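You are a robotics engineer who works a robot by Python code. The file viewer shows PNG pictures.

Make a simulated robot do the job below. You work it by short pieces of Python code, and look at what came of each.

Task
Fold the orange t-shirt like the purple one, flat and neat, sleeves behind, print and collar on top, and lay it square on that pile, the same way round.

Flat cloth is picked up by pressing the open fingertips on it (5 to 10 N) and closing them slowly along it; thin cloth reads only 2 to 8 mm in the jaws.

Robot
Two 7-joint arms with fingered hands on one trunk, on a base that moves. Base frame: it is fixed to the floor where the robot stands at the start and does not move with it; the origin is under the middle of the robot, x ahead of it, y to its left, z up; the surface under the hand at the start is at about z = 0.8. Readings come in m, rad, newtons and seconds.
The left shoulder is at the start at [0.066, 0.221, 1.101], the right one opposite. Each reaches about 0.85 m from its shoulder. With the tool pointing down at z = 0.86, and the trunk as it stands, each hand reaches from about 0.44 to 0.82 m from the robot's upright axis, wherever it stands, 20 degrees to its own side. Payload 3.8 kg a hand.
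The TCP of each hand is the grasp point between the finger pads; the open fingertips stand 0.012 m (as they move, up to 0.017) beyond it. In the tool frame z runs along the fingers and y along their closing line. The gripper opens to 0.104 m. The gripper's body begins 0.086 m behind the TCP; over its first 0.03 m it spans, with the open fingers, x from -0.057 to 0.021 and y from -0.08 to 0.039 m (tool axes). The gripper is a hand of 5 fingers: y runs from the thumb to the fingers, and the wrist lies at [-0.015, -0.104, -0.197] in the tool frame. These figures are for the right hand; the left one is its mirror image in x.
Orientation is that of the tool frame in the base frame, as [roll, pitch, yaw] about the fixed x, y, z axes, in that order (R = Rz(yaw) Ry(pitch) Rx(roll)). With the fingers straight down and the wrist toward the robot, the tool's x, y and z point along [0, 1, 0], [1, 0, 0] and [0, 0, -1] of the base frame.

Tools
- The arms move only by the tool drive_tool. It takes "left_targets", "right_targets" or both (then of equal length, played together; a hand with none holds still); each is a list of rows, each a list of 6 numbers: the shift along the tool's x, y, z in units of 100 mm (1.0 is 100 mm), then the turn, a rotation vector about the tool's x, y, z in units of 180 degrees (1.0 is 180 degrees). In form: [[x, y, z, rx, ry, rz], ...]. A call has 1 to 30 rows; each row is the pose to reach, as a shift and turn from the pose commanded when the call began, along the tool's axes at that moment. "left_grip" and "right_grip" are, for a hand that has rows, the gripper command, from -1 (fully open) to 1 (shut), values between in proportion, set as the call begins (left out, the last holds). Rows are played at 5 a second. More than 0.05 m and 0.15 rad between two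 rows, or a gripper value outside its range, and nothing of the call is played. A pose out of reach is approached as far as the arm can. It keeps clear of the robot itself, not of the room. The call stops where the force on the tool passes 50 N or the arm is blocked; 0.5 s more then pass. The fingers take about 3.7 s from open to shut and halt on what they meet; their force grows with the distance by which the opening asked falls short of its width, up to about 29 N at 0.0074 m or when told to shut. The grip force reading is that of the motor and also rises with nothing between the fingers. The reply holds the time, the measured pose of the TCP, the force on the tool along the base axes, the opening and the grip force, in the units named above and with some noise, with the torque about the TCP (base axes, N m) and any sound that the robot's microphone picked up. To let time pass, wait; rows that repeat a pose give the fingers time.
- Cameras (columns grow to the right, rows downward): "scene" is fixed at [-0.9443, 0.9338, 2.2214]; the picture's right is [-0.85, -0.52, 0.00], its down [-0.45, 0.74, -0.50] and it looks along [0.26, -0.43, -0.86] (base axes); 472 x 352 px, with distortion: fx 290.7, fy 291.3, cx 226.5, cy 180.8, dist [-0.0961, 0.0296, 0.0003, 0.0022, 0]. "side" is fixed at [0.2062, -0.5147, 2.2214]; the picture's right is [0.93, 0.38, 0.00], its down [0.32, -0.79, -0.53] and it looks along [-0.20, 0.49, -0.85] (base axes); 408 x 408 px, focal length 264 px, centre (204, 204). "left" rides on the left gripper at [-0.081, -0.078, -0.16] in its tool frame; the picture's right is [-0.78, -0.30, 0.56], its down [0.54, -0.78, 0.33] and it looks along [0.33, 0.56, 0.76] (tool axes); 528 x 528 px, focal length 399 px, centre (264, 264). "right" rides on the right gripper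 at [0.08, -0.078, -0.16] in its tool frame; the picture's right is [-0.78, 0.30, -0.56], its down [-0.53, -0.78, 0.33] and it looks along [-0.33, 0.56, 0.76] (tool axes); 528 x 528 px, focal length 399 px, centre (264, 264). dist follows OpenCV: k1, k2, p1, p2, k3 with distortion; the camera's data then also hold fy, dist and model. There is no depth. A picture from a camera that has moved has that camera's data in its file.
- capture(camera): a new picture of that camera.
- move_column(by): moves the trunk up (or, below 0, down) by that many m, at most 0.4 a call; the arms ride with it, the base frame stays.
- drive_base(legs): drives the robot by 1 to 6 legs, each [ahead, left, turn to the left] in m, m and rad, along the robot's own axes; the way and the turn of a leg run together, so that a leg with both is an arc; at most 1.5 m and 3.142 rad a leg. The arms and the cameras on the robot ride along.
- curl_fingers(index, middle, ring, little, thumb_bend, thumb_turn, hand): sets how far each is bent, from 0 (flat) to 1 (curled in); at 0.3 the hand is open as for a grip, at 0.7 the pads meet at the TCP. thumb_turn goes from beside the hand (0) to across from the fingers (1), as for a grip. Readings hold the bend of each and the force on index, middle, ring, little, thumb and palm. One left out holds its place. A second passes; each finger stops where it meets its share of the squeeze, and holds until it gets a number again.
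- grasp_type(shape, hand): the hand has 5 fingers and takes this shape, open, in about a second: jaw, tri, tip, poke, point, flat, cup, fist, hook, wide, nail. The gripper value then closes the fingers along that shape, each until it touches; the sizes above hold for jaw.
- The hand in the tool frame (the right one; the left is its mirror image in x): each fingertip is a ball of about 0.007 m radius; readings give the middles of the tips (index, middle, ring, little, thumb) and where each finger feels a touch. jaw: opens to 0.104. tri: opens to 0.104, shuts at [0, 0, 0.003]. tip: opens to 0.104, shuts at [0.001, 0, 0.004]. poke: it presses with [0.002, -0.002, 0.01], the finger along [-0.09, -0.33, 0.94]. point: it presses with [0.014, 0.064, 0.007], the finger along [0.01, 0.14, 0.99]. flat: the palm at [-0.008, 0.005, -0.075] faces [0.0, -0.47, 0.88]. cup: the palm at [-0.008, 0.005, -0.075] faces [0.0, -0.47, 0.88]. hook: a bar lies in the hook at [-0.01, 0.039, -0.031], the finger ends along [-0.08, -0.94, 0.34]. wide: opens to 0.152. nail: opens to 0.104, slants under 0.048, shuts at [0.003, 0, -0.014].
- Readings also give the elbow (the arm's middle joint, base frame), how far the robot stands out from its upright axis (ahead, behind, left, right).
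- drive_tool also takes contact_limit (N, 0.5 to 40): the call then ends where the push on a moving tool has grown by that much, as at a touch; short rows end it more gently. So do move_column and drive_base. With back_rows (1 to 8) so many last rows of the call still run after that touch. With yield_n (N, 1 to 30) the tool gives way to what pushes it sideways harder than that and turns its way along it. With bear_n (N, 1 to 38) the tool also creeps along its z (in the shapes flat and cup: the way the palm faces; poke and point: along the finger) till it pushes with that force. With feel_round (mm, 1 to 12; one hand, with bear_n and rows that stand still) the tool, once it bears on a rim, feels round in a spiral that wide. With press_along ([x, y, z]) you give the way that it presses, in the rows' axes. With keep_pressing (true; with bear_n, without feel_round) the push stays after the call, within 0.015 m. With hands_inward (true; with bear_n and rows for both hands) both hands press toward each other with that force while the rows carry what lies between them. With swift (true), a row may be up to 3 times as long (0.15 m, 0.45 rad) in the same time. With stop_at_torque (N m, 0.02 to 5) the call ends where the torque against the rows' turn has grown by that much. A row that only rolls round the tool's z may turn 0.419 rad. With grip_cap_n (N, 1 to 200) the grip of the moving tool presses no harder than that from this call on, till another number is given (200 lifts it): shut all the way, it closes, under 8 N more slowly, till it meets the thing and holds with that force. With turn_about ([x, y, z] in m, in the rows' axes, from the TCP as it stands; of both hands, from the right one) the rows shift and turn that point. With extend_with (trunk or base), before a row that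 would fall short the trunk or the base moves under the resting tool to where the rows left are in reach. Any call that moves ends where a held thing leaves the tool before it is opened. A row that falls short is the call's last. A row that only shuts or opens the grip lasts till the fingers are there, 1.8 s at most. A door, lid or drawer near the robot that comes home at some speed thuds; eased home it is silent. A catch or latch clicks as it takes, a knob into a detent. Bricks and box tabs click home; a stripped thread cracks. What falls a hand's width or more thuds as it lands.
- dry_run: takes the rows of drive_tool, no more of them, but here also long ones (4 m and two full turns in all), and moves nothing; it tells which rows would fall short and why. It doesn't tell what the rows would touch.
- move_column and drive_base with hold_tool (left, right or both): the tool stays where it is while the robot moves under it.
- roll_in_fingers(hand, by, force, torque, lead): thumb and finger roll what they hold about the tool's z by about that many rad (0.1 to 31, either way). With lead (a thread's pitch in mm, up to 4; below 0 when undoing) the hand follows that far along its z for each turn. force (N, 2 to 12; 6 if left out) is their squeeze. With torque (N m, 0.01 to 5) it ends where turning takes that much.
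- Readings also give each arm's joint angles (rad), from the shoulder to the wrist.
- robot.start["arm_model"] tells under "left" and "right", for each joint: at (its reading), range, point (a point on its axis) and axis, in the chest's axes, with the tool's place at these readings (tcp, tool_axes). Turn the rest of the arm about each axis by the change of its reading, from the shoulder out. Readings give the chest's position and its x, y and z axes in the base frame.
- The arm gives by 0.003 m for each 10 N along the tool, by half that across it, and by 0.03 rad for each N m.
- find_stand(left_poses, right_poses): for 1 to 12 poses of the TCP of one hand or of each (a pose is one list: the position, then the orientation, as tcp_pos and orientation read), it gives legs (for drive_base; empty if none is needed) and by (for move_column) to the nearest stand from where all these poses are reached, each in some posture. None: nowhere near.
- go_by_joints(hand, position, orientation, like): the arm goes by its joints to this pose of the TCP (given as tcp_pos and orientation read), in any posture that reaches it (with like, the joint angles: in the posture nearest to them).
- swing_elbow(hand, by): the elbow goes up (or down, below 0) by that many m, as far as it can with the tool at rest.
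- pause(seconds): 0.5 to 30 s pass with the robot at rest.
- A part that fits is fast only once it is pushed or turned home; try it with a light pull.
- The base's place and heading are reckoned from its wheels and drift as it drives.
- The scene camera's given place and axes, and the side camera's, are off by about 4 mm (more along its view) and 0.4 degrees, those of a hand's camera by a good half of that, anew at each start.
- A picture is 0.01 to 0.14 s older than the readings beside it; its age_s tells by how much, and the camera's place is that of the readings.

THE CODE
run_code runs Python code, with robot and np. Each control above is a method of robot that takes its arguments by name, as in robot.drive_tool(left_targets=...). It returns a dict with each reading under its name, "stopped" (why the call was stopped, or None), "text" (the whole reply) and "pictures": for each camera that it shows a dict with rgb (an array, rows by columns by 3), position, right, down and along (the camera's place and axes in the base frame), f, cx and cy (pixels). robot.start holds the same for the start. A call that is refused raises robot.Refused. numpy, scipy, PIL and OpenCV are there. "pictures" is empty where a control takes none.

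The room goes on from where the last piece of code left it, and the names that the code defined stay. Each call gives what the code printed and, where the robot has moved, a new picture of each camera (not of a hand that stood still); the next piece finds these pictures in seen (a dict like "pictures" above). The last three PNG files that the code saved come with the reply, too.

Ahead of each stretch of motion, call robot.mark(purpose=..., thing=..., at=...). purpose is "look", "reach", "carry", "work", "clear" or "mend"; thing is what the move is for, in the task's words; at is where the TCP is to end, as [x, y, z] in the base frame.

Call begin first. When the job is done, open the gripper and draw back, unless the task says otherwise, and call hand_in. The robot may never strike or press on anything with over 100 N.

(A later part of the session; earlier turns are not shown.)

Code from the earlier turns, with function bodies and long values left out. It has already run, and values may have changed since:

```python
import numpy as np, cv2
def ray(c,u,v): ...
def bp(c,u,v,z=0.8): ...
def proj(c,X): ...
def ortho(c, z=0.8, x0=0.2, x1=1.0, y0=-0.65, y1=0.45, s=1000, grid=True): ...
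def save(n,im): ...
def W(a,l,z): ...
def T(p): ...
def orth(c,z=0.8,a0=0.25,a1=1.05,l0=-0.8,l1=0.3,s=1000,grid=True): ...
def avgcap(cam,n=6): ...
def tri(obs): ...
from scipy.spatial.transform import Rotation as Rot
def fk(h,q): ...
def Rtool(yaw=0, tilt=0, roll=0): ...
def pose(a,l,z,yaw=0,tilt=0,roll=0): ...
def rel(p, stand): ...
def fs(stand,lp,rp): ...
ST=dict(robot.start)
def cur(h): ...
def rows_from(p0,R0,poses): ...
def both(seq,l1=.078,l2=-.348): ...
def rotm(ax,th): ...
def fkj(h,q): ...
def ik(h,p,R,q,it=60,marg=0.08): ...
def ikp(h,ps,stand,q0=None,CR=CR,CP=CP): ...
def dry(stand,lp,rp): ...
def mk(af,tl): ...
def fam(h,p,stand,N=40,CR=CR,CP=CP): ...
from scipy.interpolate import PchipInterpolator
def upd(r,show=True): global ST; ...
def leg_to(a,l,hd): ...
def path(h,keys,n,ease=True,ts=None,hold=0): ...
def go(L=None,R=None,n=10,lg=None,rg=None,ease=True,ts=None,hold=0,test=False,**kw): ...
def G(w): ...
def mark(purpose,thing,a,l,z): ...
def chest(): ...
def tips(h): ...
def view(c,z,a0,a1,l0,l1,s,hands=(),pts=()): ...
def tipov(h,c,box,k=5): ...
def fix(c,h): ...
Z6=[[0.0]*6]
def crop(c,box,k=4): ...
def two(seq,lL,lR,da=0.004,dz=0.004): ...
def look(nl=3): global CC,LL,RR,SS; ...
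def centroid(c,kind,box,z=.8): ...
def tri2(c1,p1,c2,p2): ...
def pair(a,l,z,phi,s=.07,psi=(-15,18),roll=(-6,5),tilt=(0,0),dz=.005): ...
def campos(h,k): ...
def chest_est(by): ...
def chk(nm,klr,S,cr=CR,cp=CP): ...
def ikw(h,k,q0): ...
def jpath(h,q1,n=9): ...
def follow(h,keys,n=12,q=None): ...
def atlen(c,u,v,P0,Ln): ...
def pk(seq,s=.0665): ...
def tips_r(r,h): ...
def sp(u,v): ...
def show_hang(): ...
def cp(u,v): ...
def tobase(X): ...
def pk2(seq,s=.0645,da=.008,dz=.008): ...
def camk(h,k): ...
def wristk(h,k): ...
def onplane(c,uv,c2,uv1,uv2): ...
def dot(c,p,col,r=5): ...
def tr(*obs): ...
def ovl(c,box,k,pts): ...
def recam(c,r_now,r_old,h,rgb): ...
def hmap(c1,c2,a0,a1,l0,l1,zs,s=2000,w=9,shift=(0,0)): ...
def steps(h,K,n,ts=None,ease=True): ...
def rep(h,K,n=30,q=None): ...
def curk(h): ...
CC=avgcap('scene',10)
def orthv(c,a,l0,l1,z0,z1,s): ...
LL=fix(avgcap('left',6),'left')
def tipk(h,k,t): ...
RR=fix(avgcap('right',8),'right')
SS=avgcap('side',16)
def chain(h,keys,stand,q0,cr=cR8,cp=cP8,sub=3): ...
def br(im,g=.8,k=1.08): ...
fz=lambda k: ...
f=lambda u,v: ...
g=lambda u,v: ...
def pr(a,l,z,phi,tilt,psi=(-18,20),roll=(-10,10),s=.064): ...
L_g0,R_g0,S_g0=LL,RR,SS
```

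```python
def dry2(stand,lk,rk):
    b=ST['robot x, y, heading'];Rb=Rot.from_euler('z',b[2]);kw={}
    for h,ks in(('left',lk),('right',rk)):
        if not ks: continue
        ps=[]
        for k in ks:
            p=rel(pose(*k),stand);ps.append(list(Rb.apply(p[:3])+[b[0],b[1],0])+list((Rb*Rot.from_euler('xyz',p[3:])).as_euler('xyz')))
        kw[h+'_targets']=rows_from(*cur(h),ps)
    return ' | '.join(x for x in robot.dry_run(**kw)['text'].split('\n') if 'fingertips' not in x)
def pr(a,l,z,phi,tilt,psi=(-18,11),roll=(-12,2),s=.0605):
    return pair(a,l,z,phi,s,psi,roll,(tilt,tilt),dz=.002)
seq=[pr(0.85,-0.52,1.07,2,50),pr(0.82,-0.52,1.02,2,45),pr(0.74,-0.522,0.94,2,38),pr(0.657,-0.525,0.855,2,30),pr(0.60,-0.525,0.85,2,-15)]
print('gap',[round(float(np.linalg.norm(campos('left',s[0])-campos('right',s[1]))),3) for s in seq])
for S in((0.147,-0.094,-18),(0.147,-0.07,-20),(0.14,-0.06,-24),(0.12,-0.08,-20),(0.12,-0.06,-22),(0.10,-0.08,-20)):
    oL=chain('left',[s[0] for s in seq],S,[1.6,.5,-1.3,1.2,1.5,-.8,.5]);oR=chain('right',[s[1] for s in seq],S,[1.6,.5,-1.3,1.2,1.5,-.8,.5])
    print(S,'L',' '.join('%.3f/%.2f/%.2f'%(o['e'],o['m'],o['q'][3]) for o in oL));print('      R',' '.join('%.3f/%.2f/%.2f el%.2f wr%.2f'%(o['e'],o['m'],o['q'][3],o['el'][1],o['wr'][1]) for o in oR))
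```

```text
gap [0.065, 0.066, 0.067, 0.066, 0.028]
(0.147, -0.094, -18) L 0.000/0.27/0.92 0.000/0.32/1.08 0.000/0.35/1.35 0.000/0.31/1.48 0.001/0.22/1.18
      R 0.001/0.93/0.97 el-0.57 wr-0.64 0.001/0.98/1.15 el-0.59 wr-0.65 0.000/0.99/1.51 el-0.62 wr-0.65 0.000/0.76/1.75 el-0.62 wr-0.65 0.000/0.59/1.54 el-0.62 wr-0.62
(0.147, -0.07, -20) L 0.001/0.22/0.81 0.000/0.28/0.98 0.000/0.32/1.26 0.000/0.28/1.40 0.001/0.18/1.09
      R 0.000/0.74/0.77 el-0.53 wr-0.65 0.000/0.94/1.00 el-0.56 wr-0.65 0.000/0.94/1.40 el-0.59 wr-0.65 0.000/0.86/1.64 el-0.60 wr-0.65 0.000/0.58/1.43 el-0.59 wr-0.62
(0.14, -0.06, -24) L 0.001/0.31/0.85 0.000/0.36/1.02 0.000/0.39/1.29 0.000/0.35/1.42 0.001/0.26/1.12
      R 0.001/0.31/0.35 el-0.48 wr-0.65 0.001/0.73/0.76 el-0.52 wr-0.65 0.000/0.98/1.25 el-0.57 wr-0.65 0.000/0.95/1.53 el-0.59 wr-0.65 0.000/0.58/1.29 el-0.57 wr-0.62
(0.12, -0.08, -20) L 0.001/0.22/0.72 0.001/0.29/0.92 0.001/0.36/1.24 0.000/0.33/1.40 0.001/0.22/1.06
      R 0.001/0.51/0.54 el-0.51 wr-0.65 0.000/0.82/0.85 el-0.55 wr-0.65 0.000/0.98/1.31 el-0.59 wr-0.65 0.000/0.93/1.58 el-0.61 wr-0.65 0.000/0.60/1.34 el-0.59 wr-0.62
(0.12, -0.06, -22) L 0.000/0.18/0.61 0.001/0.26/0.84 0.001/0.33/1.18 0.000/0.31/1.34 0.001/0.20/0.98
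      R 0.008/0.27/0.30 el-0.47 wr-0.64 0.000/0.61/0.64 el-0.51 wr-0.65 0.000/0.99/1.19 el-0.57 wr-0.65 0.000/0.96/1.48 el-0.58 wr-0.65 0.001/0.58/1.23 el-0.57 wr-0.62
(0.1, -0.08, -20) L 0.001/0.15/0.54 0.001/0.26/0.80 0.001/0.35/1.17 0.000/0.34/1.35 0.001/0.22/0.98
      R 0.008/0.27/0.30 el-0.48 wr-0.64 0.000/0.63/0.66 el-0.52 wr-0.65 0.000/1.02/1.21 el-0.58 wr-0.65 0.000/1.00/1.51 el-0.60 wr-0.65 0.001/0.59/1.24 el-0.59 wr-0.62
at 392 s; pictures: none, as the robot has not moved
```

```python
def pr(a,l,z,phi,tilt,psi=(-22,5),roll=(-14,-2),s=.0605,dt=4):
    return pair(a,l,z,phi,s,psi,roll,(tilt-dt,tilt+dt),dz=.002)
seq=[pr(0.85,-0.52,1.07,2,50),pr(0.82,-0.52,1.02,2,45),pr(0.74,-0.522,0.94,2,38),pr(0.657,-0.525,0.855,2,30)]
gap=lambda s:round(float(np.linalg.norm(campos('left',s[0])-campos('right',s[1]))),3)
print('gap',[gap(s) for s in seq])
SP=(0.14,-0.075,-21)
for S in(SP,):
    oL=chain('left',[s[0] for s in seq],S,[1.6,.5,-1.3,1.2,1.5,-.8,.5]);oR=chain('right',[s[1] for s in seq],S,[1.6,.5,-1.3,1.2,1.5,-.8,.5])
    print(S,'L',' '.join('%.3f/%.2f/%.2f'%(o['e'],o['m'],o['q'][3]) for o in oL));print('      R',' '.join('%.3f/%.2f/%.2f el%.2f wr%.2f'%(o['e'],o['m'],o['q'][3],o['el'][1],o['wr'][1]) for o in oR))
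# the same robot-relative pose at the present stand
Sn=(0.008,0.01,-28.7)
def carry(k,S0,S1):
    d=np.radians(S1[2]-S0[2]);v=np.array([k[0]-S0[0],k[1]-S0[1]]);c,s=np.cos(d),np.sin(d)
    return (S1[0]+c*v[0]-s*v[1],S1[1]+s*v[0]+c*v[1],k[2],k[3]+S1[2]-S0[2])+tuple(k[4:])
top=pr(0.825,-0.515,1.085,2,48)
E=[carry(k,SP,Sn) for k in top];print(np.round(E,3))
A1=pair(0.494,-0.255,0.94,-90,.0605,(-17,20),(-10,9),(5,6),.001)
A2=pair(0.497,-0.255,1.04,-84,.0605,(-18,19),(-11,7),(18,21),.001)
A3=pair(0.515,-0.34,1.085,-55,.0605,(-20,13),(-12,3),(30,35),.002)
KL=[A1[0],A2[0],A3[0],E[0]];KR=[A1[1],A2[1],A3[1],E[1]]
print([gap(s) for s in(A1,A2,A3,E)])
for i in range(1,5): rep('left',KL[:i]);rep('right',KR[:i])
print(dry(None,[pose(*k) for k in KL],[pose(*k) for k in KR]))
```

```text
gap [0.075, 0.075, 0.073, 0.071]
(0.14, -0.075, -21) L 0.000/0.33/0.89 0.000/0.38/1.06 0.000/0.43/1.34 0.000/0.39/1.48
      R 0.001/0.90/0.94 el-0.55 wr-0.62 0.000/1.03/1.14 el-0.57 wr-0.62 0.000/1.01/1.51 el-0.60 wr-0.62 0.000/0.76/1.75 el-0.61 wr-0.62
[[  0.634  -0.458   1.087 -27.7    44.    -14.   ]
 [  0.622  -0.578   1.085  -0.7    52.     -2.   ]]
[0.077, 0.089, 0.083, 0.075]
left [ 1.9   0.49 -1.24  1.19  2.01 -1.38 -0.57] 0.001 elb [0.49 0.13 1.02] wr [ 0.64 -0.15  1.12] cam [ 0.53 -0.15  1.11]
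right [ 2.29  0.4  -1.6   2.    1.29 -1.93  2.26] 0.0 elb [ 0.17 -0.43  1.12] wr [ 0.35 -0.15  1.12] cam [ 0.45 -0.15  1.1 ]
left [ 1.95  0.58 -1.11  1.26  2.09 -1.29 -0.44] 0.0 elb [0.49 0.16 1.04] wr [ 0.63 -0.1   1.19] cam [ 0.53 -0.12  1.18]
right [ 2.63  0.32 -1.7   1.93  1.36 -1.93  2.1 ] 0.0 elb [ 0.14 -0.39  1.2 ] wr [ 0.34 -0.12  1.18] cam [ 0.44 -0.12  1.17]
left [ 2.06  0.66 -1.26  1.55  1.66 -0.81  0.28] 0.0007 elb [0.49 0.18 1.06] wr [ 0.55 -0.11  1.2 ] cam [ 0.47 -0.18  1.2 ]
right [ 2.68  0.74 -1.83  2.09  0.95 -1.48  1.61] 0.0002 elb [ 0.05 -0.47  1.17] wr [ 0.3  -0.26  1.19] cam [ 0.4  -0.21  1.18]
left [ 2.16 -0.02 -1.54  1.02  0.49 -1.08  1.55] 0.0007 elb [ 0.43 -0.01  1.09] wr [ 0.46 -0.33  1.15] cam [ 0.46 -0.44  1.17]
right [ 2.54  0.64 -2.44  1.11  0.96  0.3   1.21] 0.0004 elb [ 0.1  -0.47  1.14] wr [ 0.4  -0.59  1.12] cam [ 0.45 -0.49  1.12]
every row is in reach
at 392 s; pictures: scene, side
```

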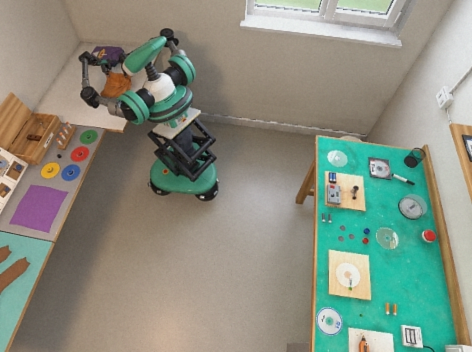

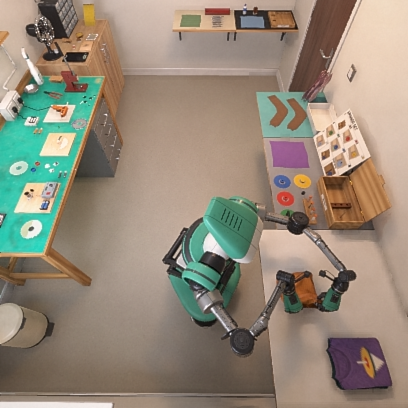

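```python
def curpair():
    l_,r_=curk('left'),curk('right');d=l_[:2]-r_[:2];phi=np.degrees(np.arctan2(-d[0],d[1]));m=(l_+r_)/2
    return np.array([m[0],m[1],r_[2],phi,m[4],l_[3]-phi,r_[3]-phi,l_[5],r_[5],(r_[4]-l_[4])/2,np.linalg.norm(d)/2,l_[2]-r_[2]])
def P2(p): return pair(p[0],p[1],p[2],p[3],p[10],(p[5],p[6]),(p[7],p[8]),(p[4]-p[9],p[4]+p[9]),p[11])
def pairpath(keys,n,ts=None,ease=.7):
    K=np.array([curpair()]+[list(k) for k in keys])
    if ts is None:
        d=np.linalg.norm(np.diff(K[:,:3],axis=0),axis=1)+np.abs(np.diff(K[:,3]))*.002+1e-4;ts=np.r_[0,np.cumsum(d)]/d.sum()
    s=np.arange(1,n+1)/n;s=s-ease*np.sin(2*np.pi*s)/(2*np.pi)
    P=[P2(p) for p in PchipInterpolator(ts,K)(s)]
    return [p[0] for p in P],[p[1] for p in P]
def gopair(keys,n,ts=None,ease=.7,**kw):
    kl,kr=pairpath(keys,n,ts,ease);return go(kl,kr,n=n,ease=False,ts=np.arange(n+1)/n,**kw)
def reppair(keys,n,ts=None,ease=.7,every=4):
    kl,kr=pairpath(keys,n,ts,ease);cR,cP=chest();q={h:np.array(ST[h+'_joint angles']) for h in('left','right')}
    for i in range(n):
        s=''
        for h,k in(('left',kl[i]),('right',kr[i])):
            q[h],e,pts=ikw(h,k,q[h]);s+=' %s e%.3f el%s wr%s |'%(q[h].round(1),e,T(cR@pts[3]+cP).round(2),T(cR@pts[5]+cP).round(2))
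        if i%every==every-1 or i==n-1: print(i,s,gap((kl[i],kr[i])))
    print(steps('left',kl,n,np.arange(n+1)/n,False),steps('right',kr,n,np.arange(n+1)/n,False))
print(curpair().round(3))
s0=.0605
B1=(0.496,-0.255,0.94,-87,4,-17,20,-10,9,.5,s0,.001)
B2=(0.505,-0.275,1.03,-73,13,-18,19,-11,7,1,s0,.001)
B3=(0.54,-0.38,1.075,-42,26,-20,13,-12,3,2,s0,.002)
Ec=carry((0.80,-0.515,1.08,2),SP,Sn)
B4=(Ec[0],Ec[1],1.08,Ec[3],36,-22,6,-14,-1,3,s0,.002)
print(B4)
reppair([B1,B2,B3,B4],30)
gopair([B1,B2,B3,B4],30,test=True)
```

```text
[  0.495  -0.286   0.861 -88.533  -2.526 -18.454  18.502 -10.199   8.594   0.43    0.061   0.001]
(0.6030949902277434, -0.5144634902506007, 1.08, -5.699999999999999, 36, -22, 6, -14, -1, 3, 0.0605, 0.002)
3  [ 1.9  0.4 -1.3  1.1  1.9 -1.4 -0.6] e0.000 el[0.49 0.1  1.01] wr[ 0.63 -0.18  1.08] | [ 2.1  0.5 -1.6  2.   1.2 -1.9  2.2] e0.000 el[ 0.16 -0.46  1.07] wr[ 0.35 -0.19  1.08] | 0.07
7  [ 1.9  0.5 -1.2  1.2  2.  -1.4 -0.5] e0.000 el[0.49 0.13 1.03] wr[ 0.63 -0.15  1.13] | [ 2.2  0.4 -1.5  2.   1.3 -1.9  2.2] e0.000 el[ 0.17 -0.44  1.11] wr[ 0.35 -0.16  1.13] | 0.076
11  [ 2.   0.6 -1.2  1.3  2.  -1.3 -0.2] e0.000 el[0.49 0.15 1.05] wr[ 0.61 -0.12  1.2 ] | [ 2.4  0.5 -1.5  2.   1.2 -1.9  1.8] e0.000 el[ 0.13 -0.45  1.14] wr[ 0.33 -0.19  1.19] | 0.083
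15  [ 2.1  0.6 -1.3  1.4  1.7 -1.   0.3] e0.000 el[0.49 0.16 1.08] wr[ 0.56 -0.14  1.21] | [ 2.4  0.8 -1.5  2.   1.  -1.5  1.3] e0.000 el[ 0.07 -0.49  1.12] wr[ 0.32 -0.3   1.2 ] | 0.081
19  [ 2.2  0.4 -1.5  1.4  1.2 -0.9  1. ] e0.000 el[0.47 0.11 1.11] wr[ 0.5 -0.2  1.2] | [ 2.3  1.  -1.5  1.8  1.1 -0.9  0.9] e0.000 el[ 0.04 -0.51  1.08] wr[ 0.34 -0.43  1.19] | 0.077
23  [ 2.3  0.2 -1.6  1.2  0.9 -1.   1.3] e0.001 el[0.45 0.05 1.12] wr[ 0.47 -0.27  1.19] | [ 2.2  0.9 -1.5  1.4  1.4 -0.6  0.3] e0.001 el[ 0.06 -0.51  1.07] wr[ 0.37 -0.53  1.18] | 0.074
27  [ 2.3  0.  -1.6  1.1  0.8 -1.1  1.4] e0.001 el[0.43 0.01 1.12] wr[ 0.46 -0.31  1.18] | [ 2.1  0.8 -1.4  1.2  1.7 -0.6 -0.2] e0.000 el[ 0.08 -0.5   1.06] wr[ 0.39 -0.57  1.17] | 0.073
29  [ 2.3 -0.  -1.6  1.   0.8 -1.1  1.4] e0.001 el[ 0.42 -0.01  1.12] wr[ 0.46 -0.33  1.18] | [ 2.   0.8 -1.3  1.1  1.8 -0.6 -0.3] e0.000 el[ 0.1  -0.5   1.05] wr[ 0.39 -0.59  1.17] | 0.072
(0.023, 0.118) (0.032, 0.096)
DRY: every row is in reach
at 392 s; pictures: scene, side
```

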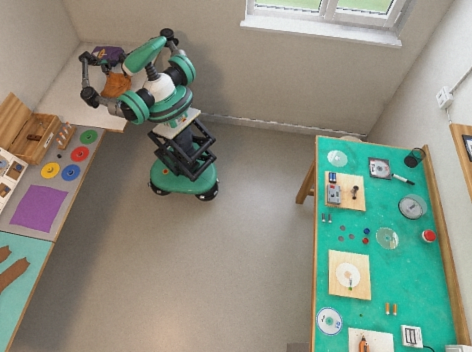

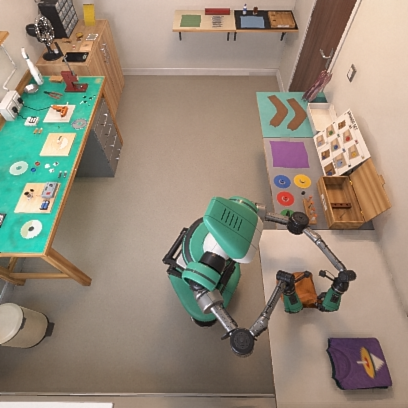

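```python
gopair([B1,B2],14)
look()
save('b.png',np.hstack([LL['rgb'],br(RR['rgb'])]))
save('a.png',np.hstack([crop(SS,(255,240,345,330),8),crop(CC,(75,40,165,130),8)]))
```

```text
t 395.5 stopped None
  left tcp [ 0.5624 -0.2572  1.0306] F [-1.1, -0.7, -0.4] open 0.0 gf 28.9 elb [0.49 0.16 1.06] q [ 2.02  0.59 -1.22  1.32  1.97 -1.23 -0.23] ff [0.0, 0.0, 0.0, 0.1, 0.1, 0.0]
  right tcp [ 0.4465 -0.2933  1.0296] F [0.2, 0.5, -0.9] open 0.0 gf 28.8 elb [ 0.11 -0.44  1.18] q [ 2.56  0.53 -1.67  1.98  1.32 -1.73  1.85] ff [0.0, 0.0, 0.0, 0.1, 0.1, 0.0]
  base [0.008 0.01 ] -28.7 chest [ 0.06  -0.019  1.023]
at 396 s; pictures: scene, right, left, side, b.png, a.png
```

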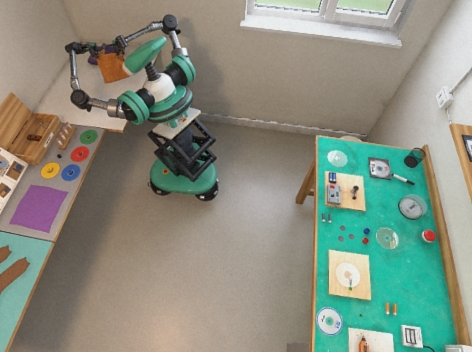

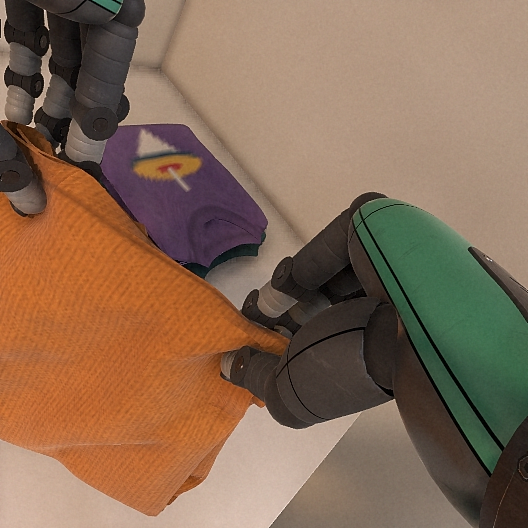

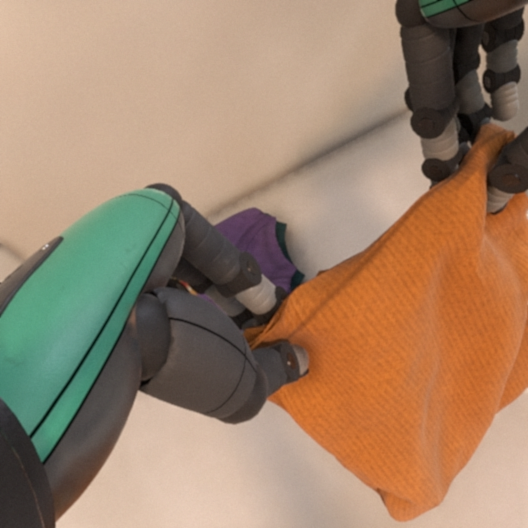

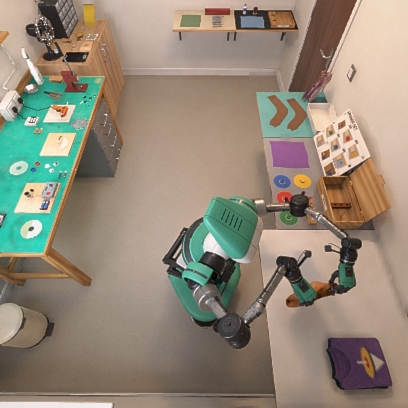

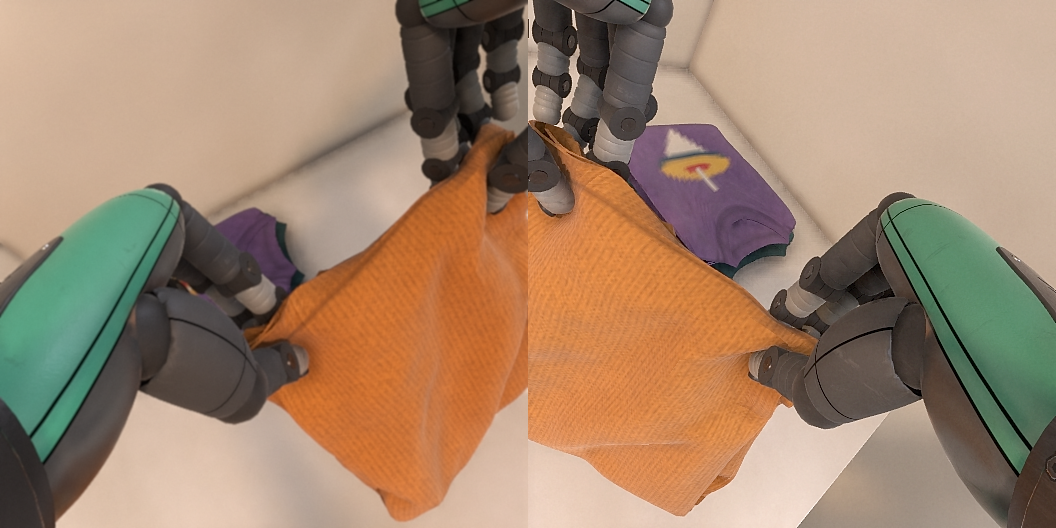

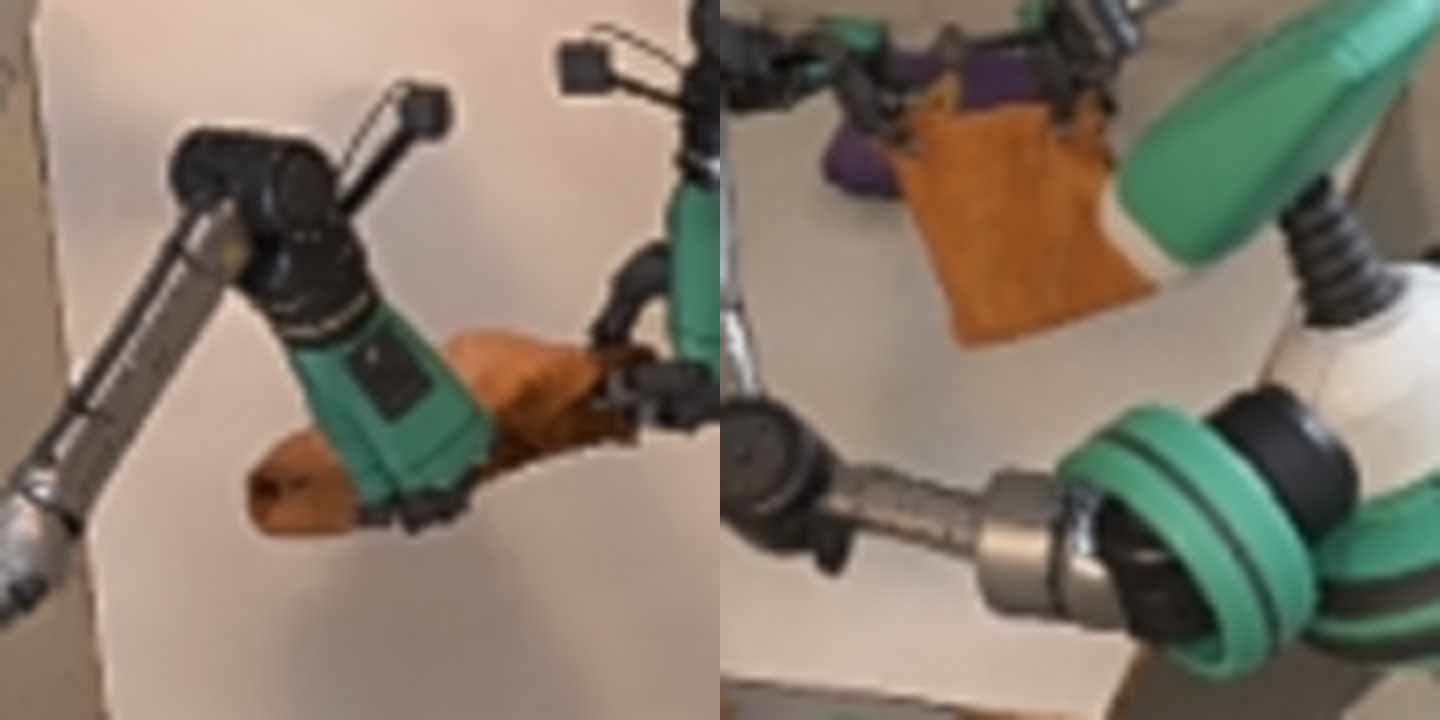

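```python
L_h1,R_h1,S_h1,C_h1=LL,RR,SS,CC
print('far bottom',tr((LL,402,520),(CC,75+(965-720)/8+1.5*0,40+348/8)))
# intersect rays with the vertical plane through the pinches
pl=curk('left');prr=curk('right');d=(pl-prr)[:2];nrm=np.array([-d[1],d[0]]);nrm/=np.linalg.norm(nrm)
def onv(c,u,v,off=0):
    o=T(np.array(c['position']));r_=T(np.array(bp(c,u,v,0.8)))-o
    t=((prr[:2]-o[:2])@nrm+off)/(r_[:2]@nrm);return (o+t*r_).round(3)
print(nrm)
for off in(0,.015): print(onv(LL,402,520,off),onv(RR,153,516,off),onv(CC,75+(965-720)/8-1.5,40+348/8-3,off))
reppair([B3,B4],20)
gopair([B3,B4],20,test=True)
```

```text
far bottom (array([ 0.566, -0.201,  0.857]), [array([ 0.6, -1. ]), array([-0.1,  0. ])])
[-0.29765397  0.95467382]
[ 0.605 -0.244  0.596] [ 0.389 -0.311  0.745] [ 0.601 -0.245  0.842]
[ 0.594 -0.231  0.67 ] [ 0.394 -0.294  0.795] [ 0.591 -0.233  0.854]
3  [ 2.   0.6 -1.2  1.4  1.9 -1.1 -0.1] e0.001 el[0.49 0.16 1.06] wr[ 0.6  -0.12  1.2 ] | [ 2.6  0.6 -1.7  2.   1.2 -1.6  1.7] e0.001 el[ 0.09 -0.45  1.17] wr[ 0.33 -0.22  1.2 ] | 0.082
7  [ 2.1  0.6 -1.3  1.4  1.6 -0.9  0.3] e0.000 el[0.48 0.15 1.08] wr[ 0.56 -0.14  1.21] | [ 2.5  0.8 -1.7  2.   1.1 -1.3  1.4] e0.000 el[ 0.05 -0.48  1.14] wr[ 0.32 -0.31  1.2 ] | 0.081
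11  [ 2.3  0.4 -1.5  1.4  1.1 -0.9  1.1] e0.000 el[0.47 0.1  1.11] wr[ 0.5  -0.21  1.2 ] | [ 2.4  1.  -1.7  1.7  1.1 -0.8  0.9] e0.000 el[ 0.03 -0.51  1.1 ] wr[ 0.34 -0.44  1.19] | 0.076
15  [ 2.3  0.1 -1.6  1.2  0.9 -1.   1.4] e0.000 el[0.44 0.03 1.12] wr[ 0.46 -0.29  1.19] | [ 2.3  0.9 -1.7  1.3  1.7 -0.5  0.1] e0.000 el[ 0.06 -0.51  1.08] wr[ 0.37 -0.55  1.17] | 0.073
19  [ 2.3 -0.  -1.6  1.   0.8 -1.1  1.4] e0.001 el[ 0.42 -0.01  1.12] wr[ 0.46 -0.33  1.18] | [ 2.1  0.8 -1.5  1.1  2.  -0.6 -0.4] e0.000 el[ 0.09 -0.5   1.07] wr[ 0.39 -0.59  1.17] | 0.072
(0.017, 0.104) (0.027, 0.088)
DRY: every row is in reach
at 396 s; pictures: scene, side
```

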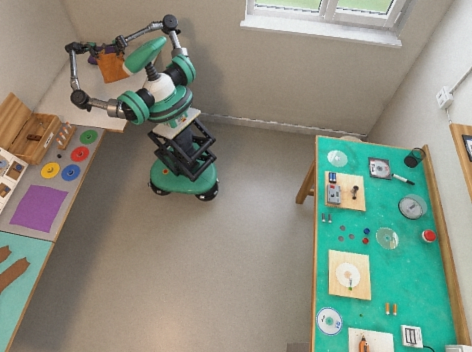

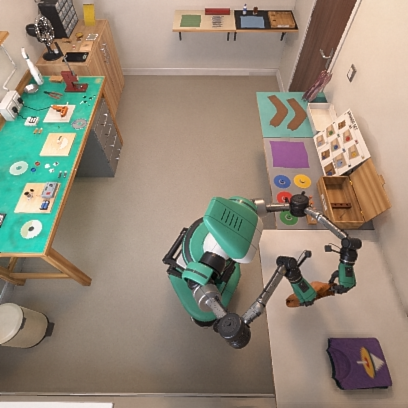

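```python
B3=(0.54,-0.38,1.062,-42,26,-20,13,-12,3,2,s0,.002)
B4=(Ec[0],Ec[1],1.068,Ec[3],36,-22,6,-14,-1,3,s0,.002)
r=gopair([B3,B4],20)
if r is not None and not r['stopped']:
    leg=leg_to(*SP);print(leg)
    upd(robot.drive_base(legs=[leg]))
look()
print(curpair().round(3))
save('b.png',np.hstack([LL['rgb'],br(RR['rgb'])]))
save('a.png',np.hstack([crop(SS,(300,310,400,408),7),crop(CC,(60,20,160,118),7)]))
```

```text
t 401.1 stopped None
  left tcp [ 0.6093 -0.4551  1.0698] F [0.4, -1.4, 0.0] open 0.0 gf 29.1 elb [ 0.42 -0.01  1.11] q [ 2.24 -0.03 -1.58  1.    0.79 -1.1   1.44] ff [0.1, 0.0, 0.0, 0.0, 0.0, 0.1]
  right tcp [ 0.5981 -0.5744  1.0684] F [-1.0, 1.4, -1.3] open 0.0 gf 29.5 elb [ 0.09 -0.5   1.06] q [ 2.12  0.8  -1.5   1.1   1.96 -0.56 -0.37] ff [0.0, 0.0, 0.1, 0.0, 0.0, 0.0]
  base [0.008 0.01 ] -28.7 chest [ 0.061 -0.019  1.022]
[0.1562374645717894, -0.02191866761097931, 0.13396263401595465]
t 403.9 stopped None
  left tcp [ 0.7986 -0.4587  1.0691] F [0.8, -1.6, 0.1] open 0.0 gf 29.6 elb [ 0.55 -0.04  1.11] q [ 2.24 -0.03 -1.58  1.    0.79 -1.1   1.44] ff [0.0, 0.1, 0.0, 0.0, 0.0, 0.0]
  right tcp [ 0.8025 -0.5784  1.0675] F [-1.0, 1.0, -1.1] open 0.0 gf 28.8 elb [ 0.29 -0.57  1.06] q [ 2.12  0.8  -1.5   1.1   1.96 -0.56 -0.37] ff [0.1, 0.0, 0.0, 0.0, 0.0, 0.1]
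  base [ 0.139 -0.079] -21.4 chest [ 0.198 -0.097  1.022]
[  0.801  -0.519   1.068   1.876  35.872 -22.003   5.958 -13.866  -0.859   3.008   0.06    0.002]
at 405 s; pictures: scene, right, left, side, b.png, a.png
```

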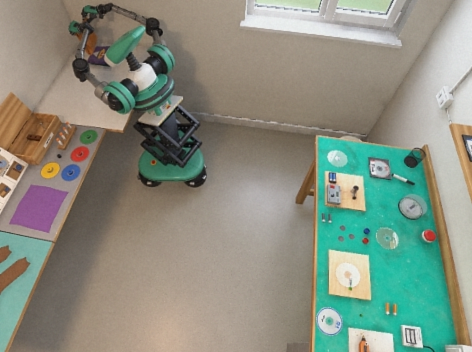

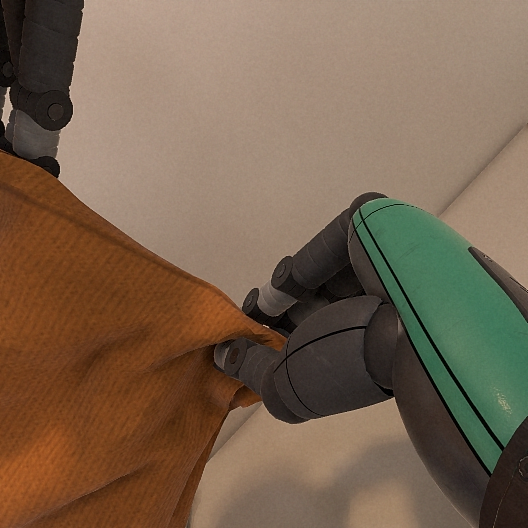

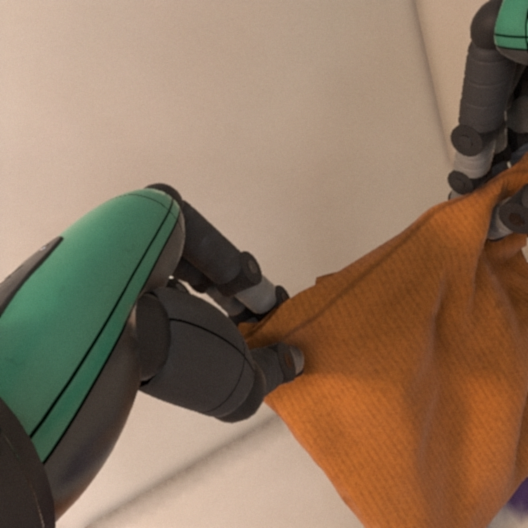

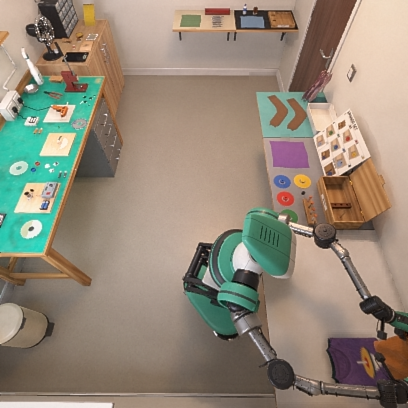

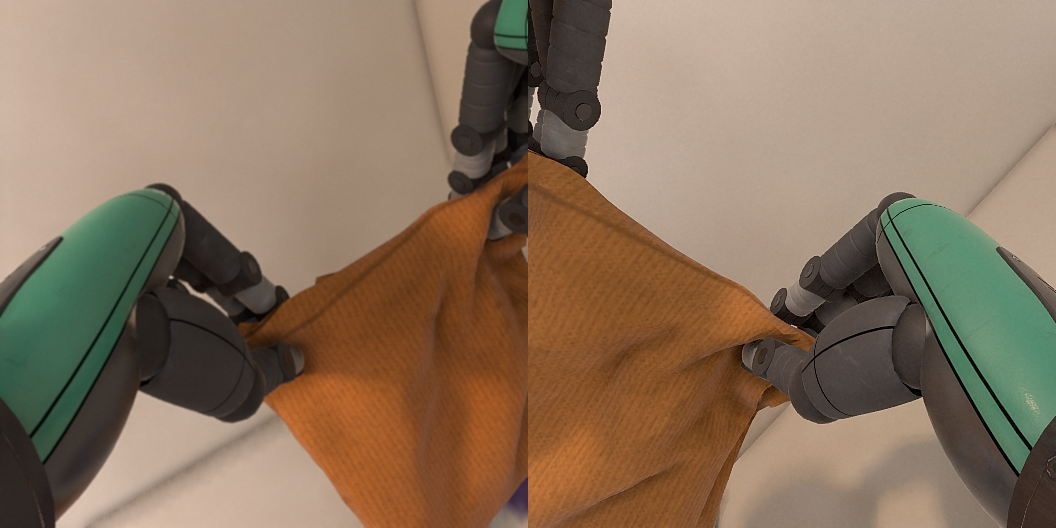

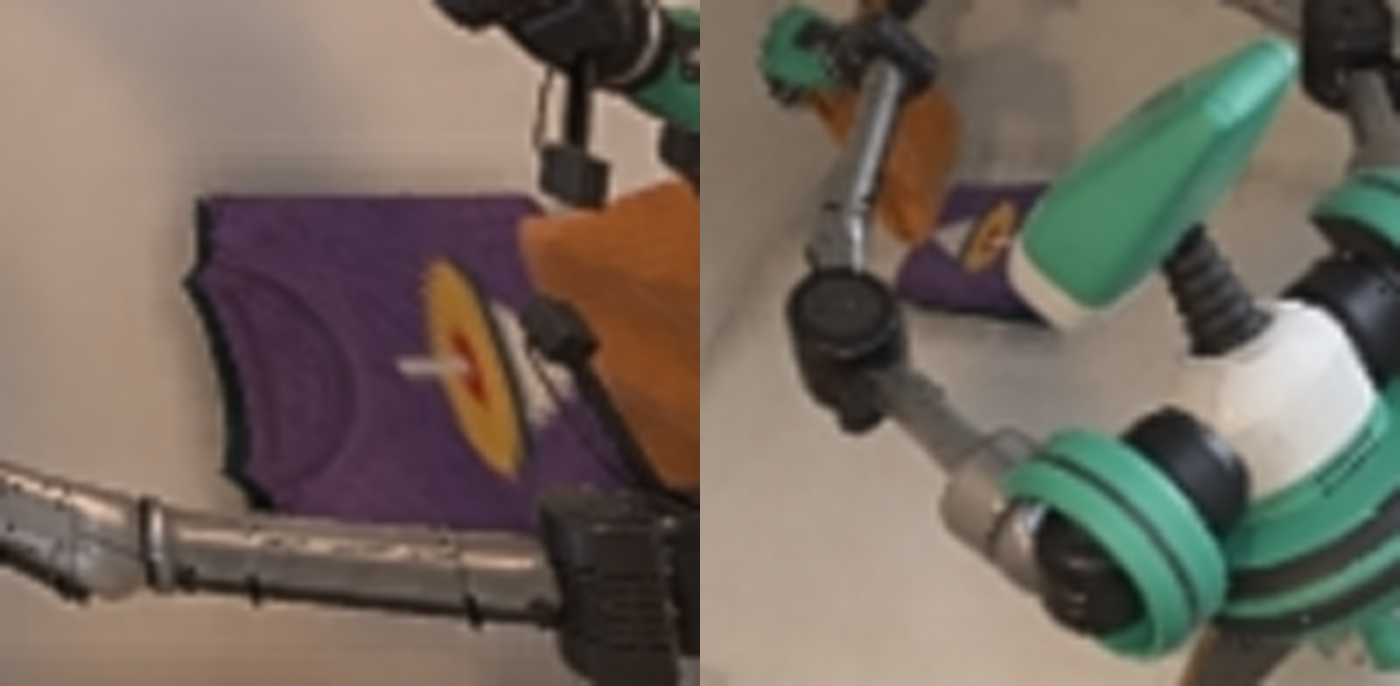

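```python
L_h2,R_h2,S_h2,C_h2=LL,RR,SS,CC
for z in(.87,.88,.89,.90): print(z,T(np.array(bp(SS,373.8,341.6,z))).round(3),T(np.array(bp(SS,300+640/7,310+470/7,z))).round(3),T(np.array(bp(CC,90-1.5,54.7-3,z))).round(3))
for h in('left','right'):
    cp_=campos(h,curk(h));print(h,cp_.round(3),np.round(proj(SS,W(*cp_)),1))
print('seen',300+577/7-.5,310+175/7-.5,300+560/7-.5,310+330/7-.5)
for h,c in(('left',L_g0),('right',R_g0)): print(h,np.round(proj(S_g0,np.array(c['position'])),1))
save('a.png',np.hstack([view(SS,0.825,0.52,0.92,-0.68,-0.36,1800),view(SS,0.885,0.52,0.92,-0.68,-0.36,1800)]))
save('b.png',crop(S_g0,(285,260,345,310),12))
save('c.png',crop(CC,(66,18,116,72),16))
```

```text
0.87 [ 0.774 -0.453  0.87 ] [ 0.804 -0.589  0.87 ] [ 0.834 -0.511  0.87 ]
0.88 [ 0.768 -0.454  0.88 ] [ 0.798 -0.588  0.88 ] [ 0.824 -0.499  0.88 ]
0.89 [ 0.762 -0.455  0.89 ] [ 0.792 -0.588  0.89 ] [ 0.814 -0.486  0.89 ]
0.9 [ 0.756 -0.456  0.9  ] [ 0.786 -0.588  0.9  ] [ 0.804 -0.473  0.9  ]
left [ 0.636 -0.459  1.178] [383.1 336.3]
right [ 0.632 -0.52   1.142] [382.1 356.3]
seen 381.92857142857144 334.5 379.5 356.64285714285717
left [324.9 284.3]
right [305.4 283.9]
at 405 s; pictures: a.png, b.png, c.png
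```

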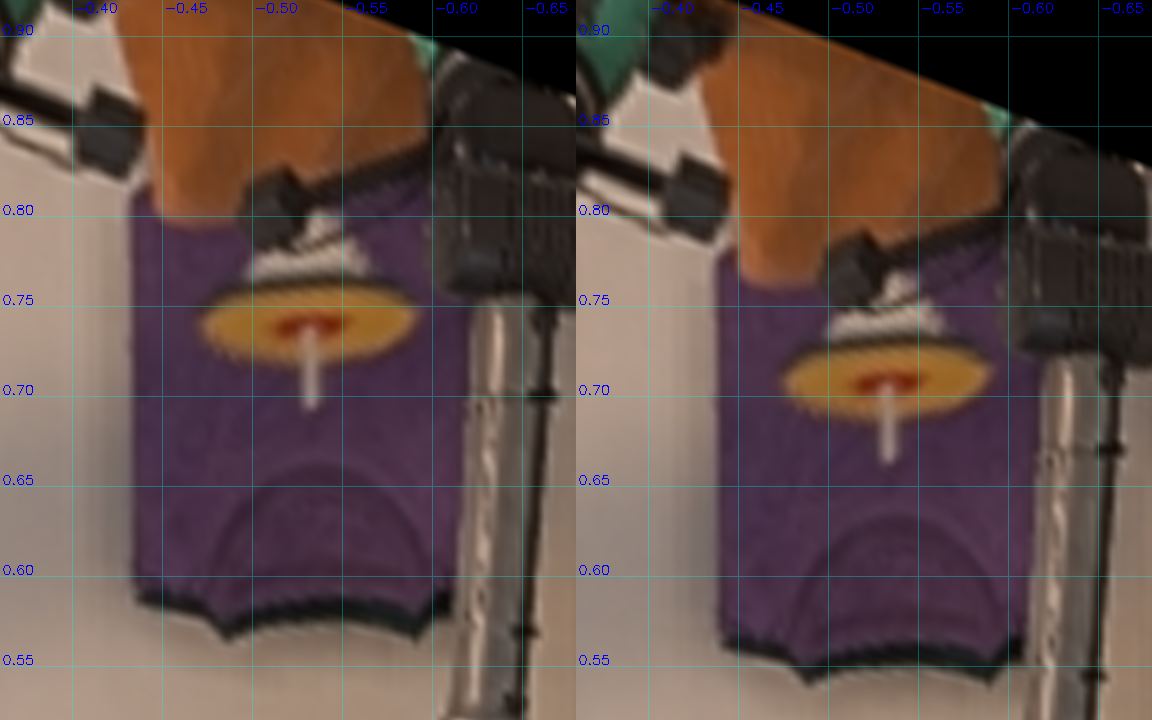

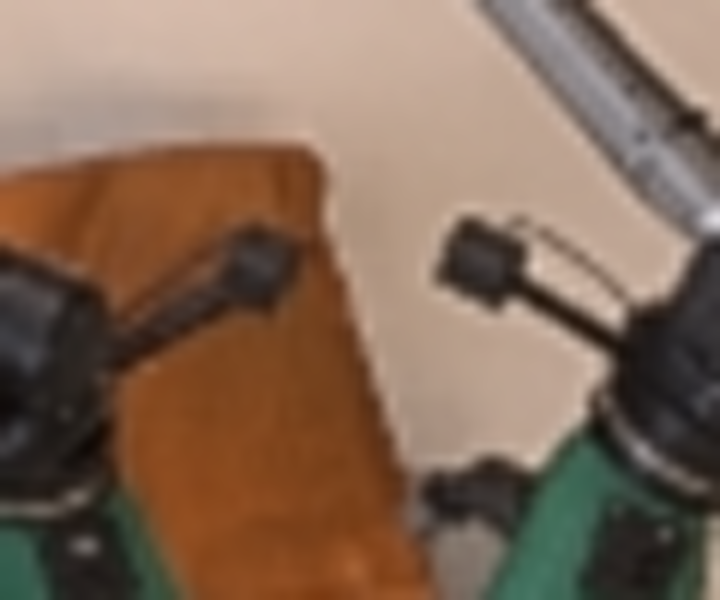

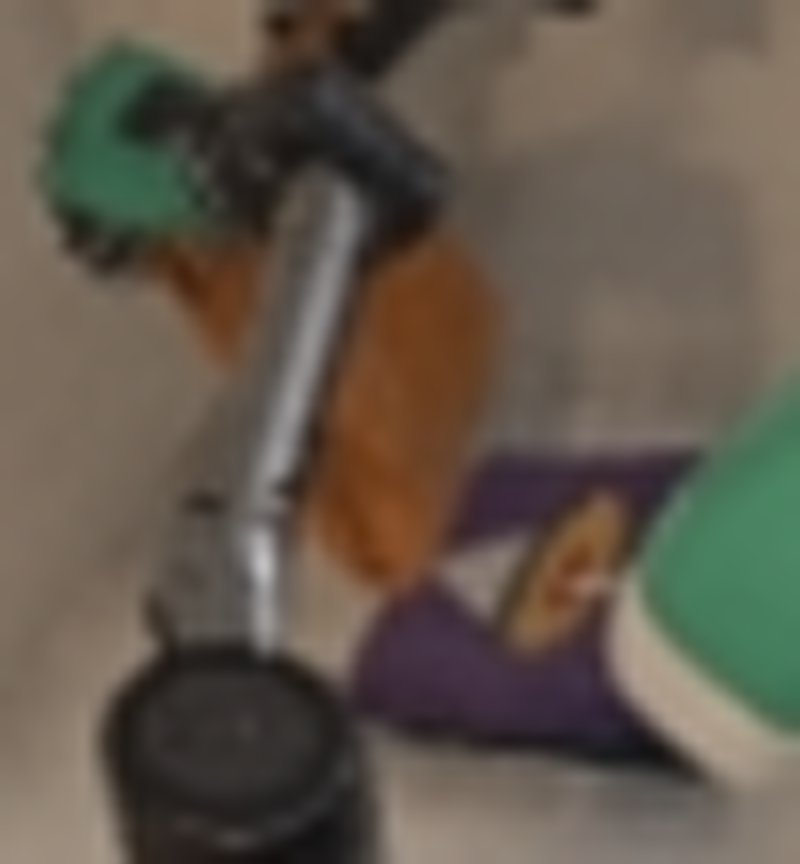

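```python
def K_(a,l,z,tilt,phi=4.5,dt=4): return (a,l,z,phi,tilt,-24,3,-14,-2,dt,.060,.005)
D=[K_(0.848,-0.514,1.04,46),K_(0.848,-0.514,1.008,47),K_(0.825,-0.517,0.993,45),K_(0.788,-0.521,0.981,42)]
D2=[K_(0.735,-0.526,0.938,37),K_(0.70,-0.529,0.902,33),K_(0.664,-0.532,0.856,30)]
reppair(D,16,every=4)
reppair(D+D2,30,every=5)
gopair(D+D2,30,test=True)
```

```text
3  [ 2.2 -0.  -1.6  1.   0.7 -1.   1.5] e0.001 el[ 0.56 -0.04  1.1 ] wr[ 0.64 -0.35  1.15] | [ 2.   0.7 -1.4  1.   2.  -0.4 -0.5] e0.000 el[ 0.31 -0.56  1.05] wr[ 0.62 -0.62  1.13] | 0.073
7  [ 2.1 -0.  -1.7  1.   0.5 -1.   1.7] e0.001 el[ 0.57 -0.04  1.08] wr[ 0.66 -0.35  1.09] | [ 1.8  0.7 -1.3  1.   2.1 -0.3 -0.8] e0.000 el[ 0.32 -0.56  1.  ] wr[ 0.64 -0.62  1.06] | 0.076
11  [ 2.1  0.  -1.7  1.2  0.5 -1.1  1.7] e0.000 el[ 0.57 -0.03  1.07] wr[ 0.62 -0.36  1.07] | [ 1.8  0.9 -1.4  1.2  2.1 -0.3 -0.6] e0.000 el[ 0.28 -0.58  1.  ] wr[ 0.6  -0.62  1.04] | 0.075
15  [ 2.1  0.  -1.7  1.2  0.5 -1.2  1.8] e0.000 el[ 0.57 -0.03  1.08] wr[ 0.6  -0.36  1.07] | [ 1.9  0.9 -1.4  1.3  2.  -0.3 -0.5] e0.001 el[ 0.26 -0.59  1.01] wr[ 0.58 -0.62  1.04] | 0.075
(0.018, 0.033) (0.018, 0.04)
4  [ 2.2 -0.  -1.6  1.   0.7 -1.   1.5] e0.000 el[ 0.56 -0.04  1.1 ] wr[ 0.65 -0.35  1.15] | [ 2.   0.7 -1.4  1.   2.  -0.4 -0.5] e0.000 el[ 0.31 -0.56  1.05] wr[ 0.62 -0.62  1.13] | 0.073
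9  [ 2.1 -0.  -1.7  1.   0.5 -1.   1.7] e0.001 el[ 0.57 -0.04  1.08] wr[ 0.66 -0.35  1.09] | [ 1.8  0.7 -1.3  1.   2.1 -0.3 -0.8] e0.000 el[ 0.32 -0.56  1.  ] wr[ 0.64 -0.62  1.06] | 0.076
14  [ 2.1  0.  -1.7  1.2  0.5 -1.2  1.8] e0.000 el[ 0.57 -0.03  1.08] wr[ 0.6  -0.36  1.07] | [ 1.9  1.  -1.5  1.3  2.  -0.3 -0.5] e0.001 el[ 0.25 -0.59  1.01] wr[ 0.57 -0.62  1.04] | 0.075
19  [ 2.1 -0.  -1.7  1.4  0.6 -1.3  1.8] e0.000 el[ 0.57 -0.04  1.06] wr[ 0.54 -0.36  1.03] | [ 1.9  1.2 -1.6  1.6  1.9 -0.3 -0.4] e0.001 el[ 0.19 -0.61  1.01] wr[ 0.52 -0.63  1.01] | 0.073
24  [ 2.  -0.  -1.7  1.4  0.6 -1.3  1.9] e0.000 el[ 0.57 -0.04  1.04] wr[ 0.52 -0.37  1.  ] | [ 1.9  1.3 -1.6  1.7  1.9 -0.2 -0.4] e0.000 el[ 0.16 -0.61  1.01] wr[ 0.49 -0.63  0.98] | 0.072
29  [ 2.  -0.  -1.8  1.5  0.6 -1.3  1.9] e0.000 el[ 0.57 -0.05  1.04] wr[ 0.5  -0.37  0.99] | [ 1.8  1.3 -1.6  1.7  1.9 -0.2 -0.4] e0.000 el[ 0.15 -0.61  1.  ] wr[ 0.47 -0.63  0.96] | 0.071
(0.019, 0.025) (0.019, 0.029)
DRY: every row is in reach
at 405 s; pictures: scene, side
```

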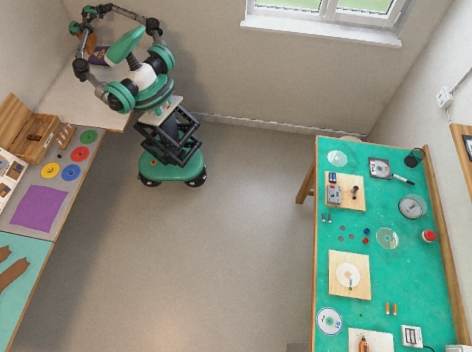

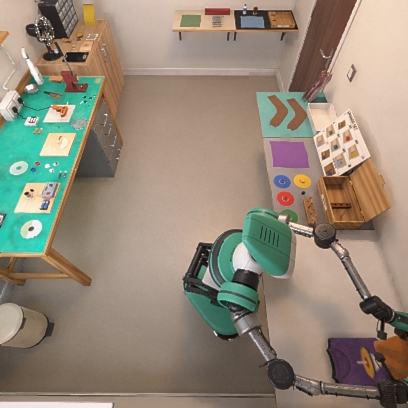

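```python
mark('carry','folded orange t-shirt onto the purple pile',0.66,-0.59,0.855)
gopair([K_(0.838,-0.515,1.05,44),K_(0.85,-0.514,1.012,47)],9)
look()
print(curpair().round(3))
save('a.png',np.hstack([view(SS,0.83,0.52,0.92,-0.68,-0.36,1800),view(CC,0.83,0.56,0.96,-0.70,-0.38,1800)]))
save('b.png',np.hstack([LL['rgb'],br(RR['rgb'])]))
save('c.png',crop(CC,(66,22,116,76),16))
```

```text
t 407.7 stopped None
  left tcp [ 0.8452 -0.4536  1.0177] F [1.0, -1.6, 0.3] open 0.0 gf 28.8 elb [ 0.57 -0.04  1.08] q [ 2.14 -0.01 -1.73  1.02  0.49 -1.    1.71] ff [0.0, 0.0, 0.0, 0.0, 0.0, 0.0]
  right tcp [ 0.854  -0.5732  1.0132] F [-1.5, 1.3, -0.8] open 0.0 gf 28.0 elb [ 0.32 -0.56  1.  ] q [ 1.79  0.69 -1.21  1.    2.1  -0.33 -0.78] ff [0.1, 0.0, 0.1, 0.0, 0.0, 0.1]
  base [ 0.139 -0.079] -21.4 chest [ 0.198 -0.097  1.022]
[  0.85   -0.513   1.013   4.21   47.074 -23.649   3.395 -13.866  -1.776   3.953   0.06    0.004]
Traceback (most recent call last):
  File "code189", line 5, in <module>
    save('a.png',np.hstack([view(SS,0.83,0.52,0.92,-0.68,-0.36,1800),view(CC,0.83,0.56,0.96,-0.70,-0.38,1800)]))
                 ~~~~~~~~~^^^^^^^^^^^^^^^^^^^^^^^^^^^^^^^^^^^^^^^^^^^^^^^^^^^^^^^^^^^^^^^^^^^^^^^^^^^^^^^^^^^^^
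ValueError: all the input array dimensions except for the concatenation axis must match exactly, but along dimension 0, the array at index 0 has size 720 and the array at index 1 has size 719
at 408 s; pictures: scene, right, left, side
```

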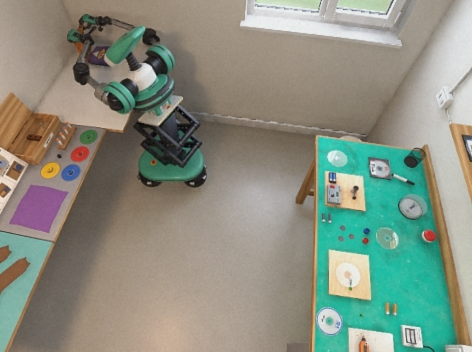

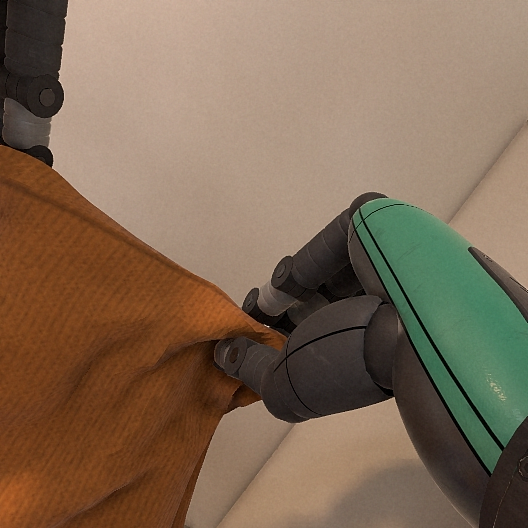

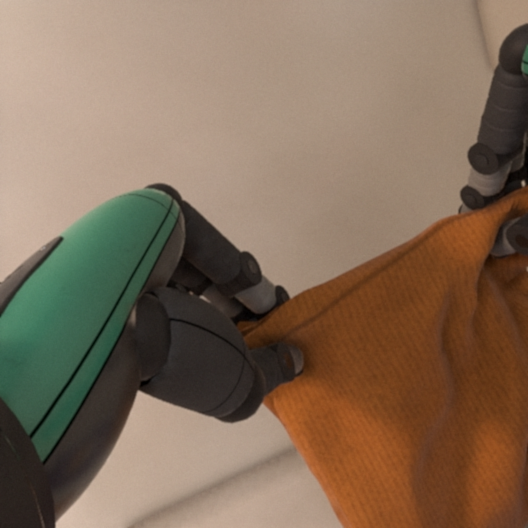

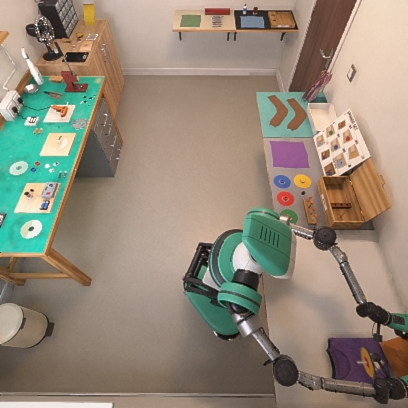

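```python
def hs(*ims):
    h=min(i.shape[0] for i in ims);return np.hstack([i[:h] for i in ims])
save('a.png',hs(br(view(SS,0.83,0.52,0.92,-0.68,-0.36,1800)),br(crop(SS,(345,305,408,400),8))))
save('c.png',br(crop(CC,(66,22,116,76),16)))
```

```text
at 408 s; pictures: a.png, c.png
```

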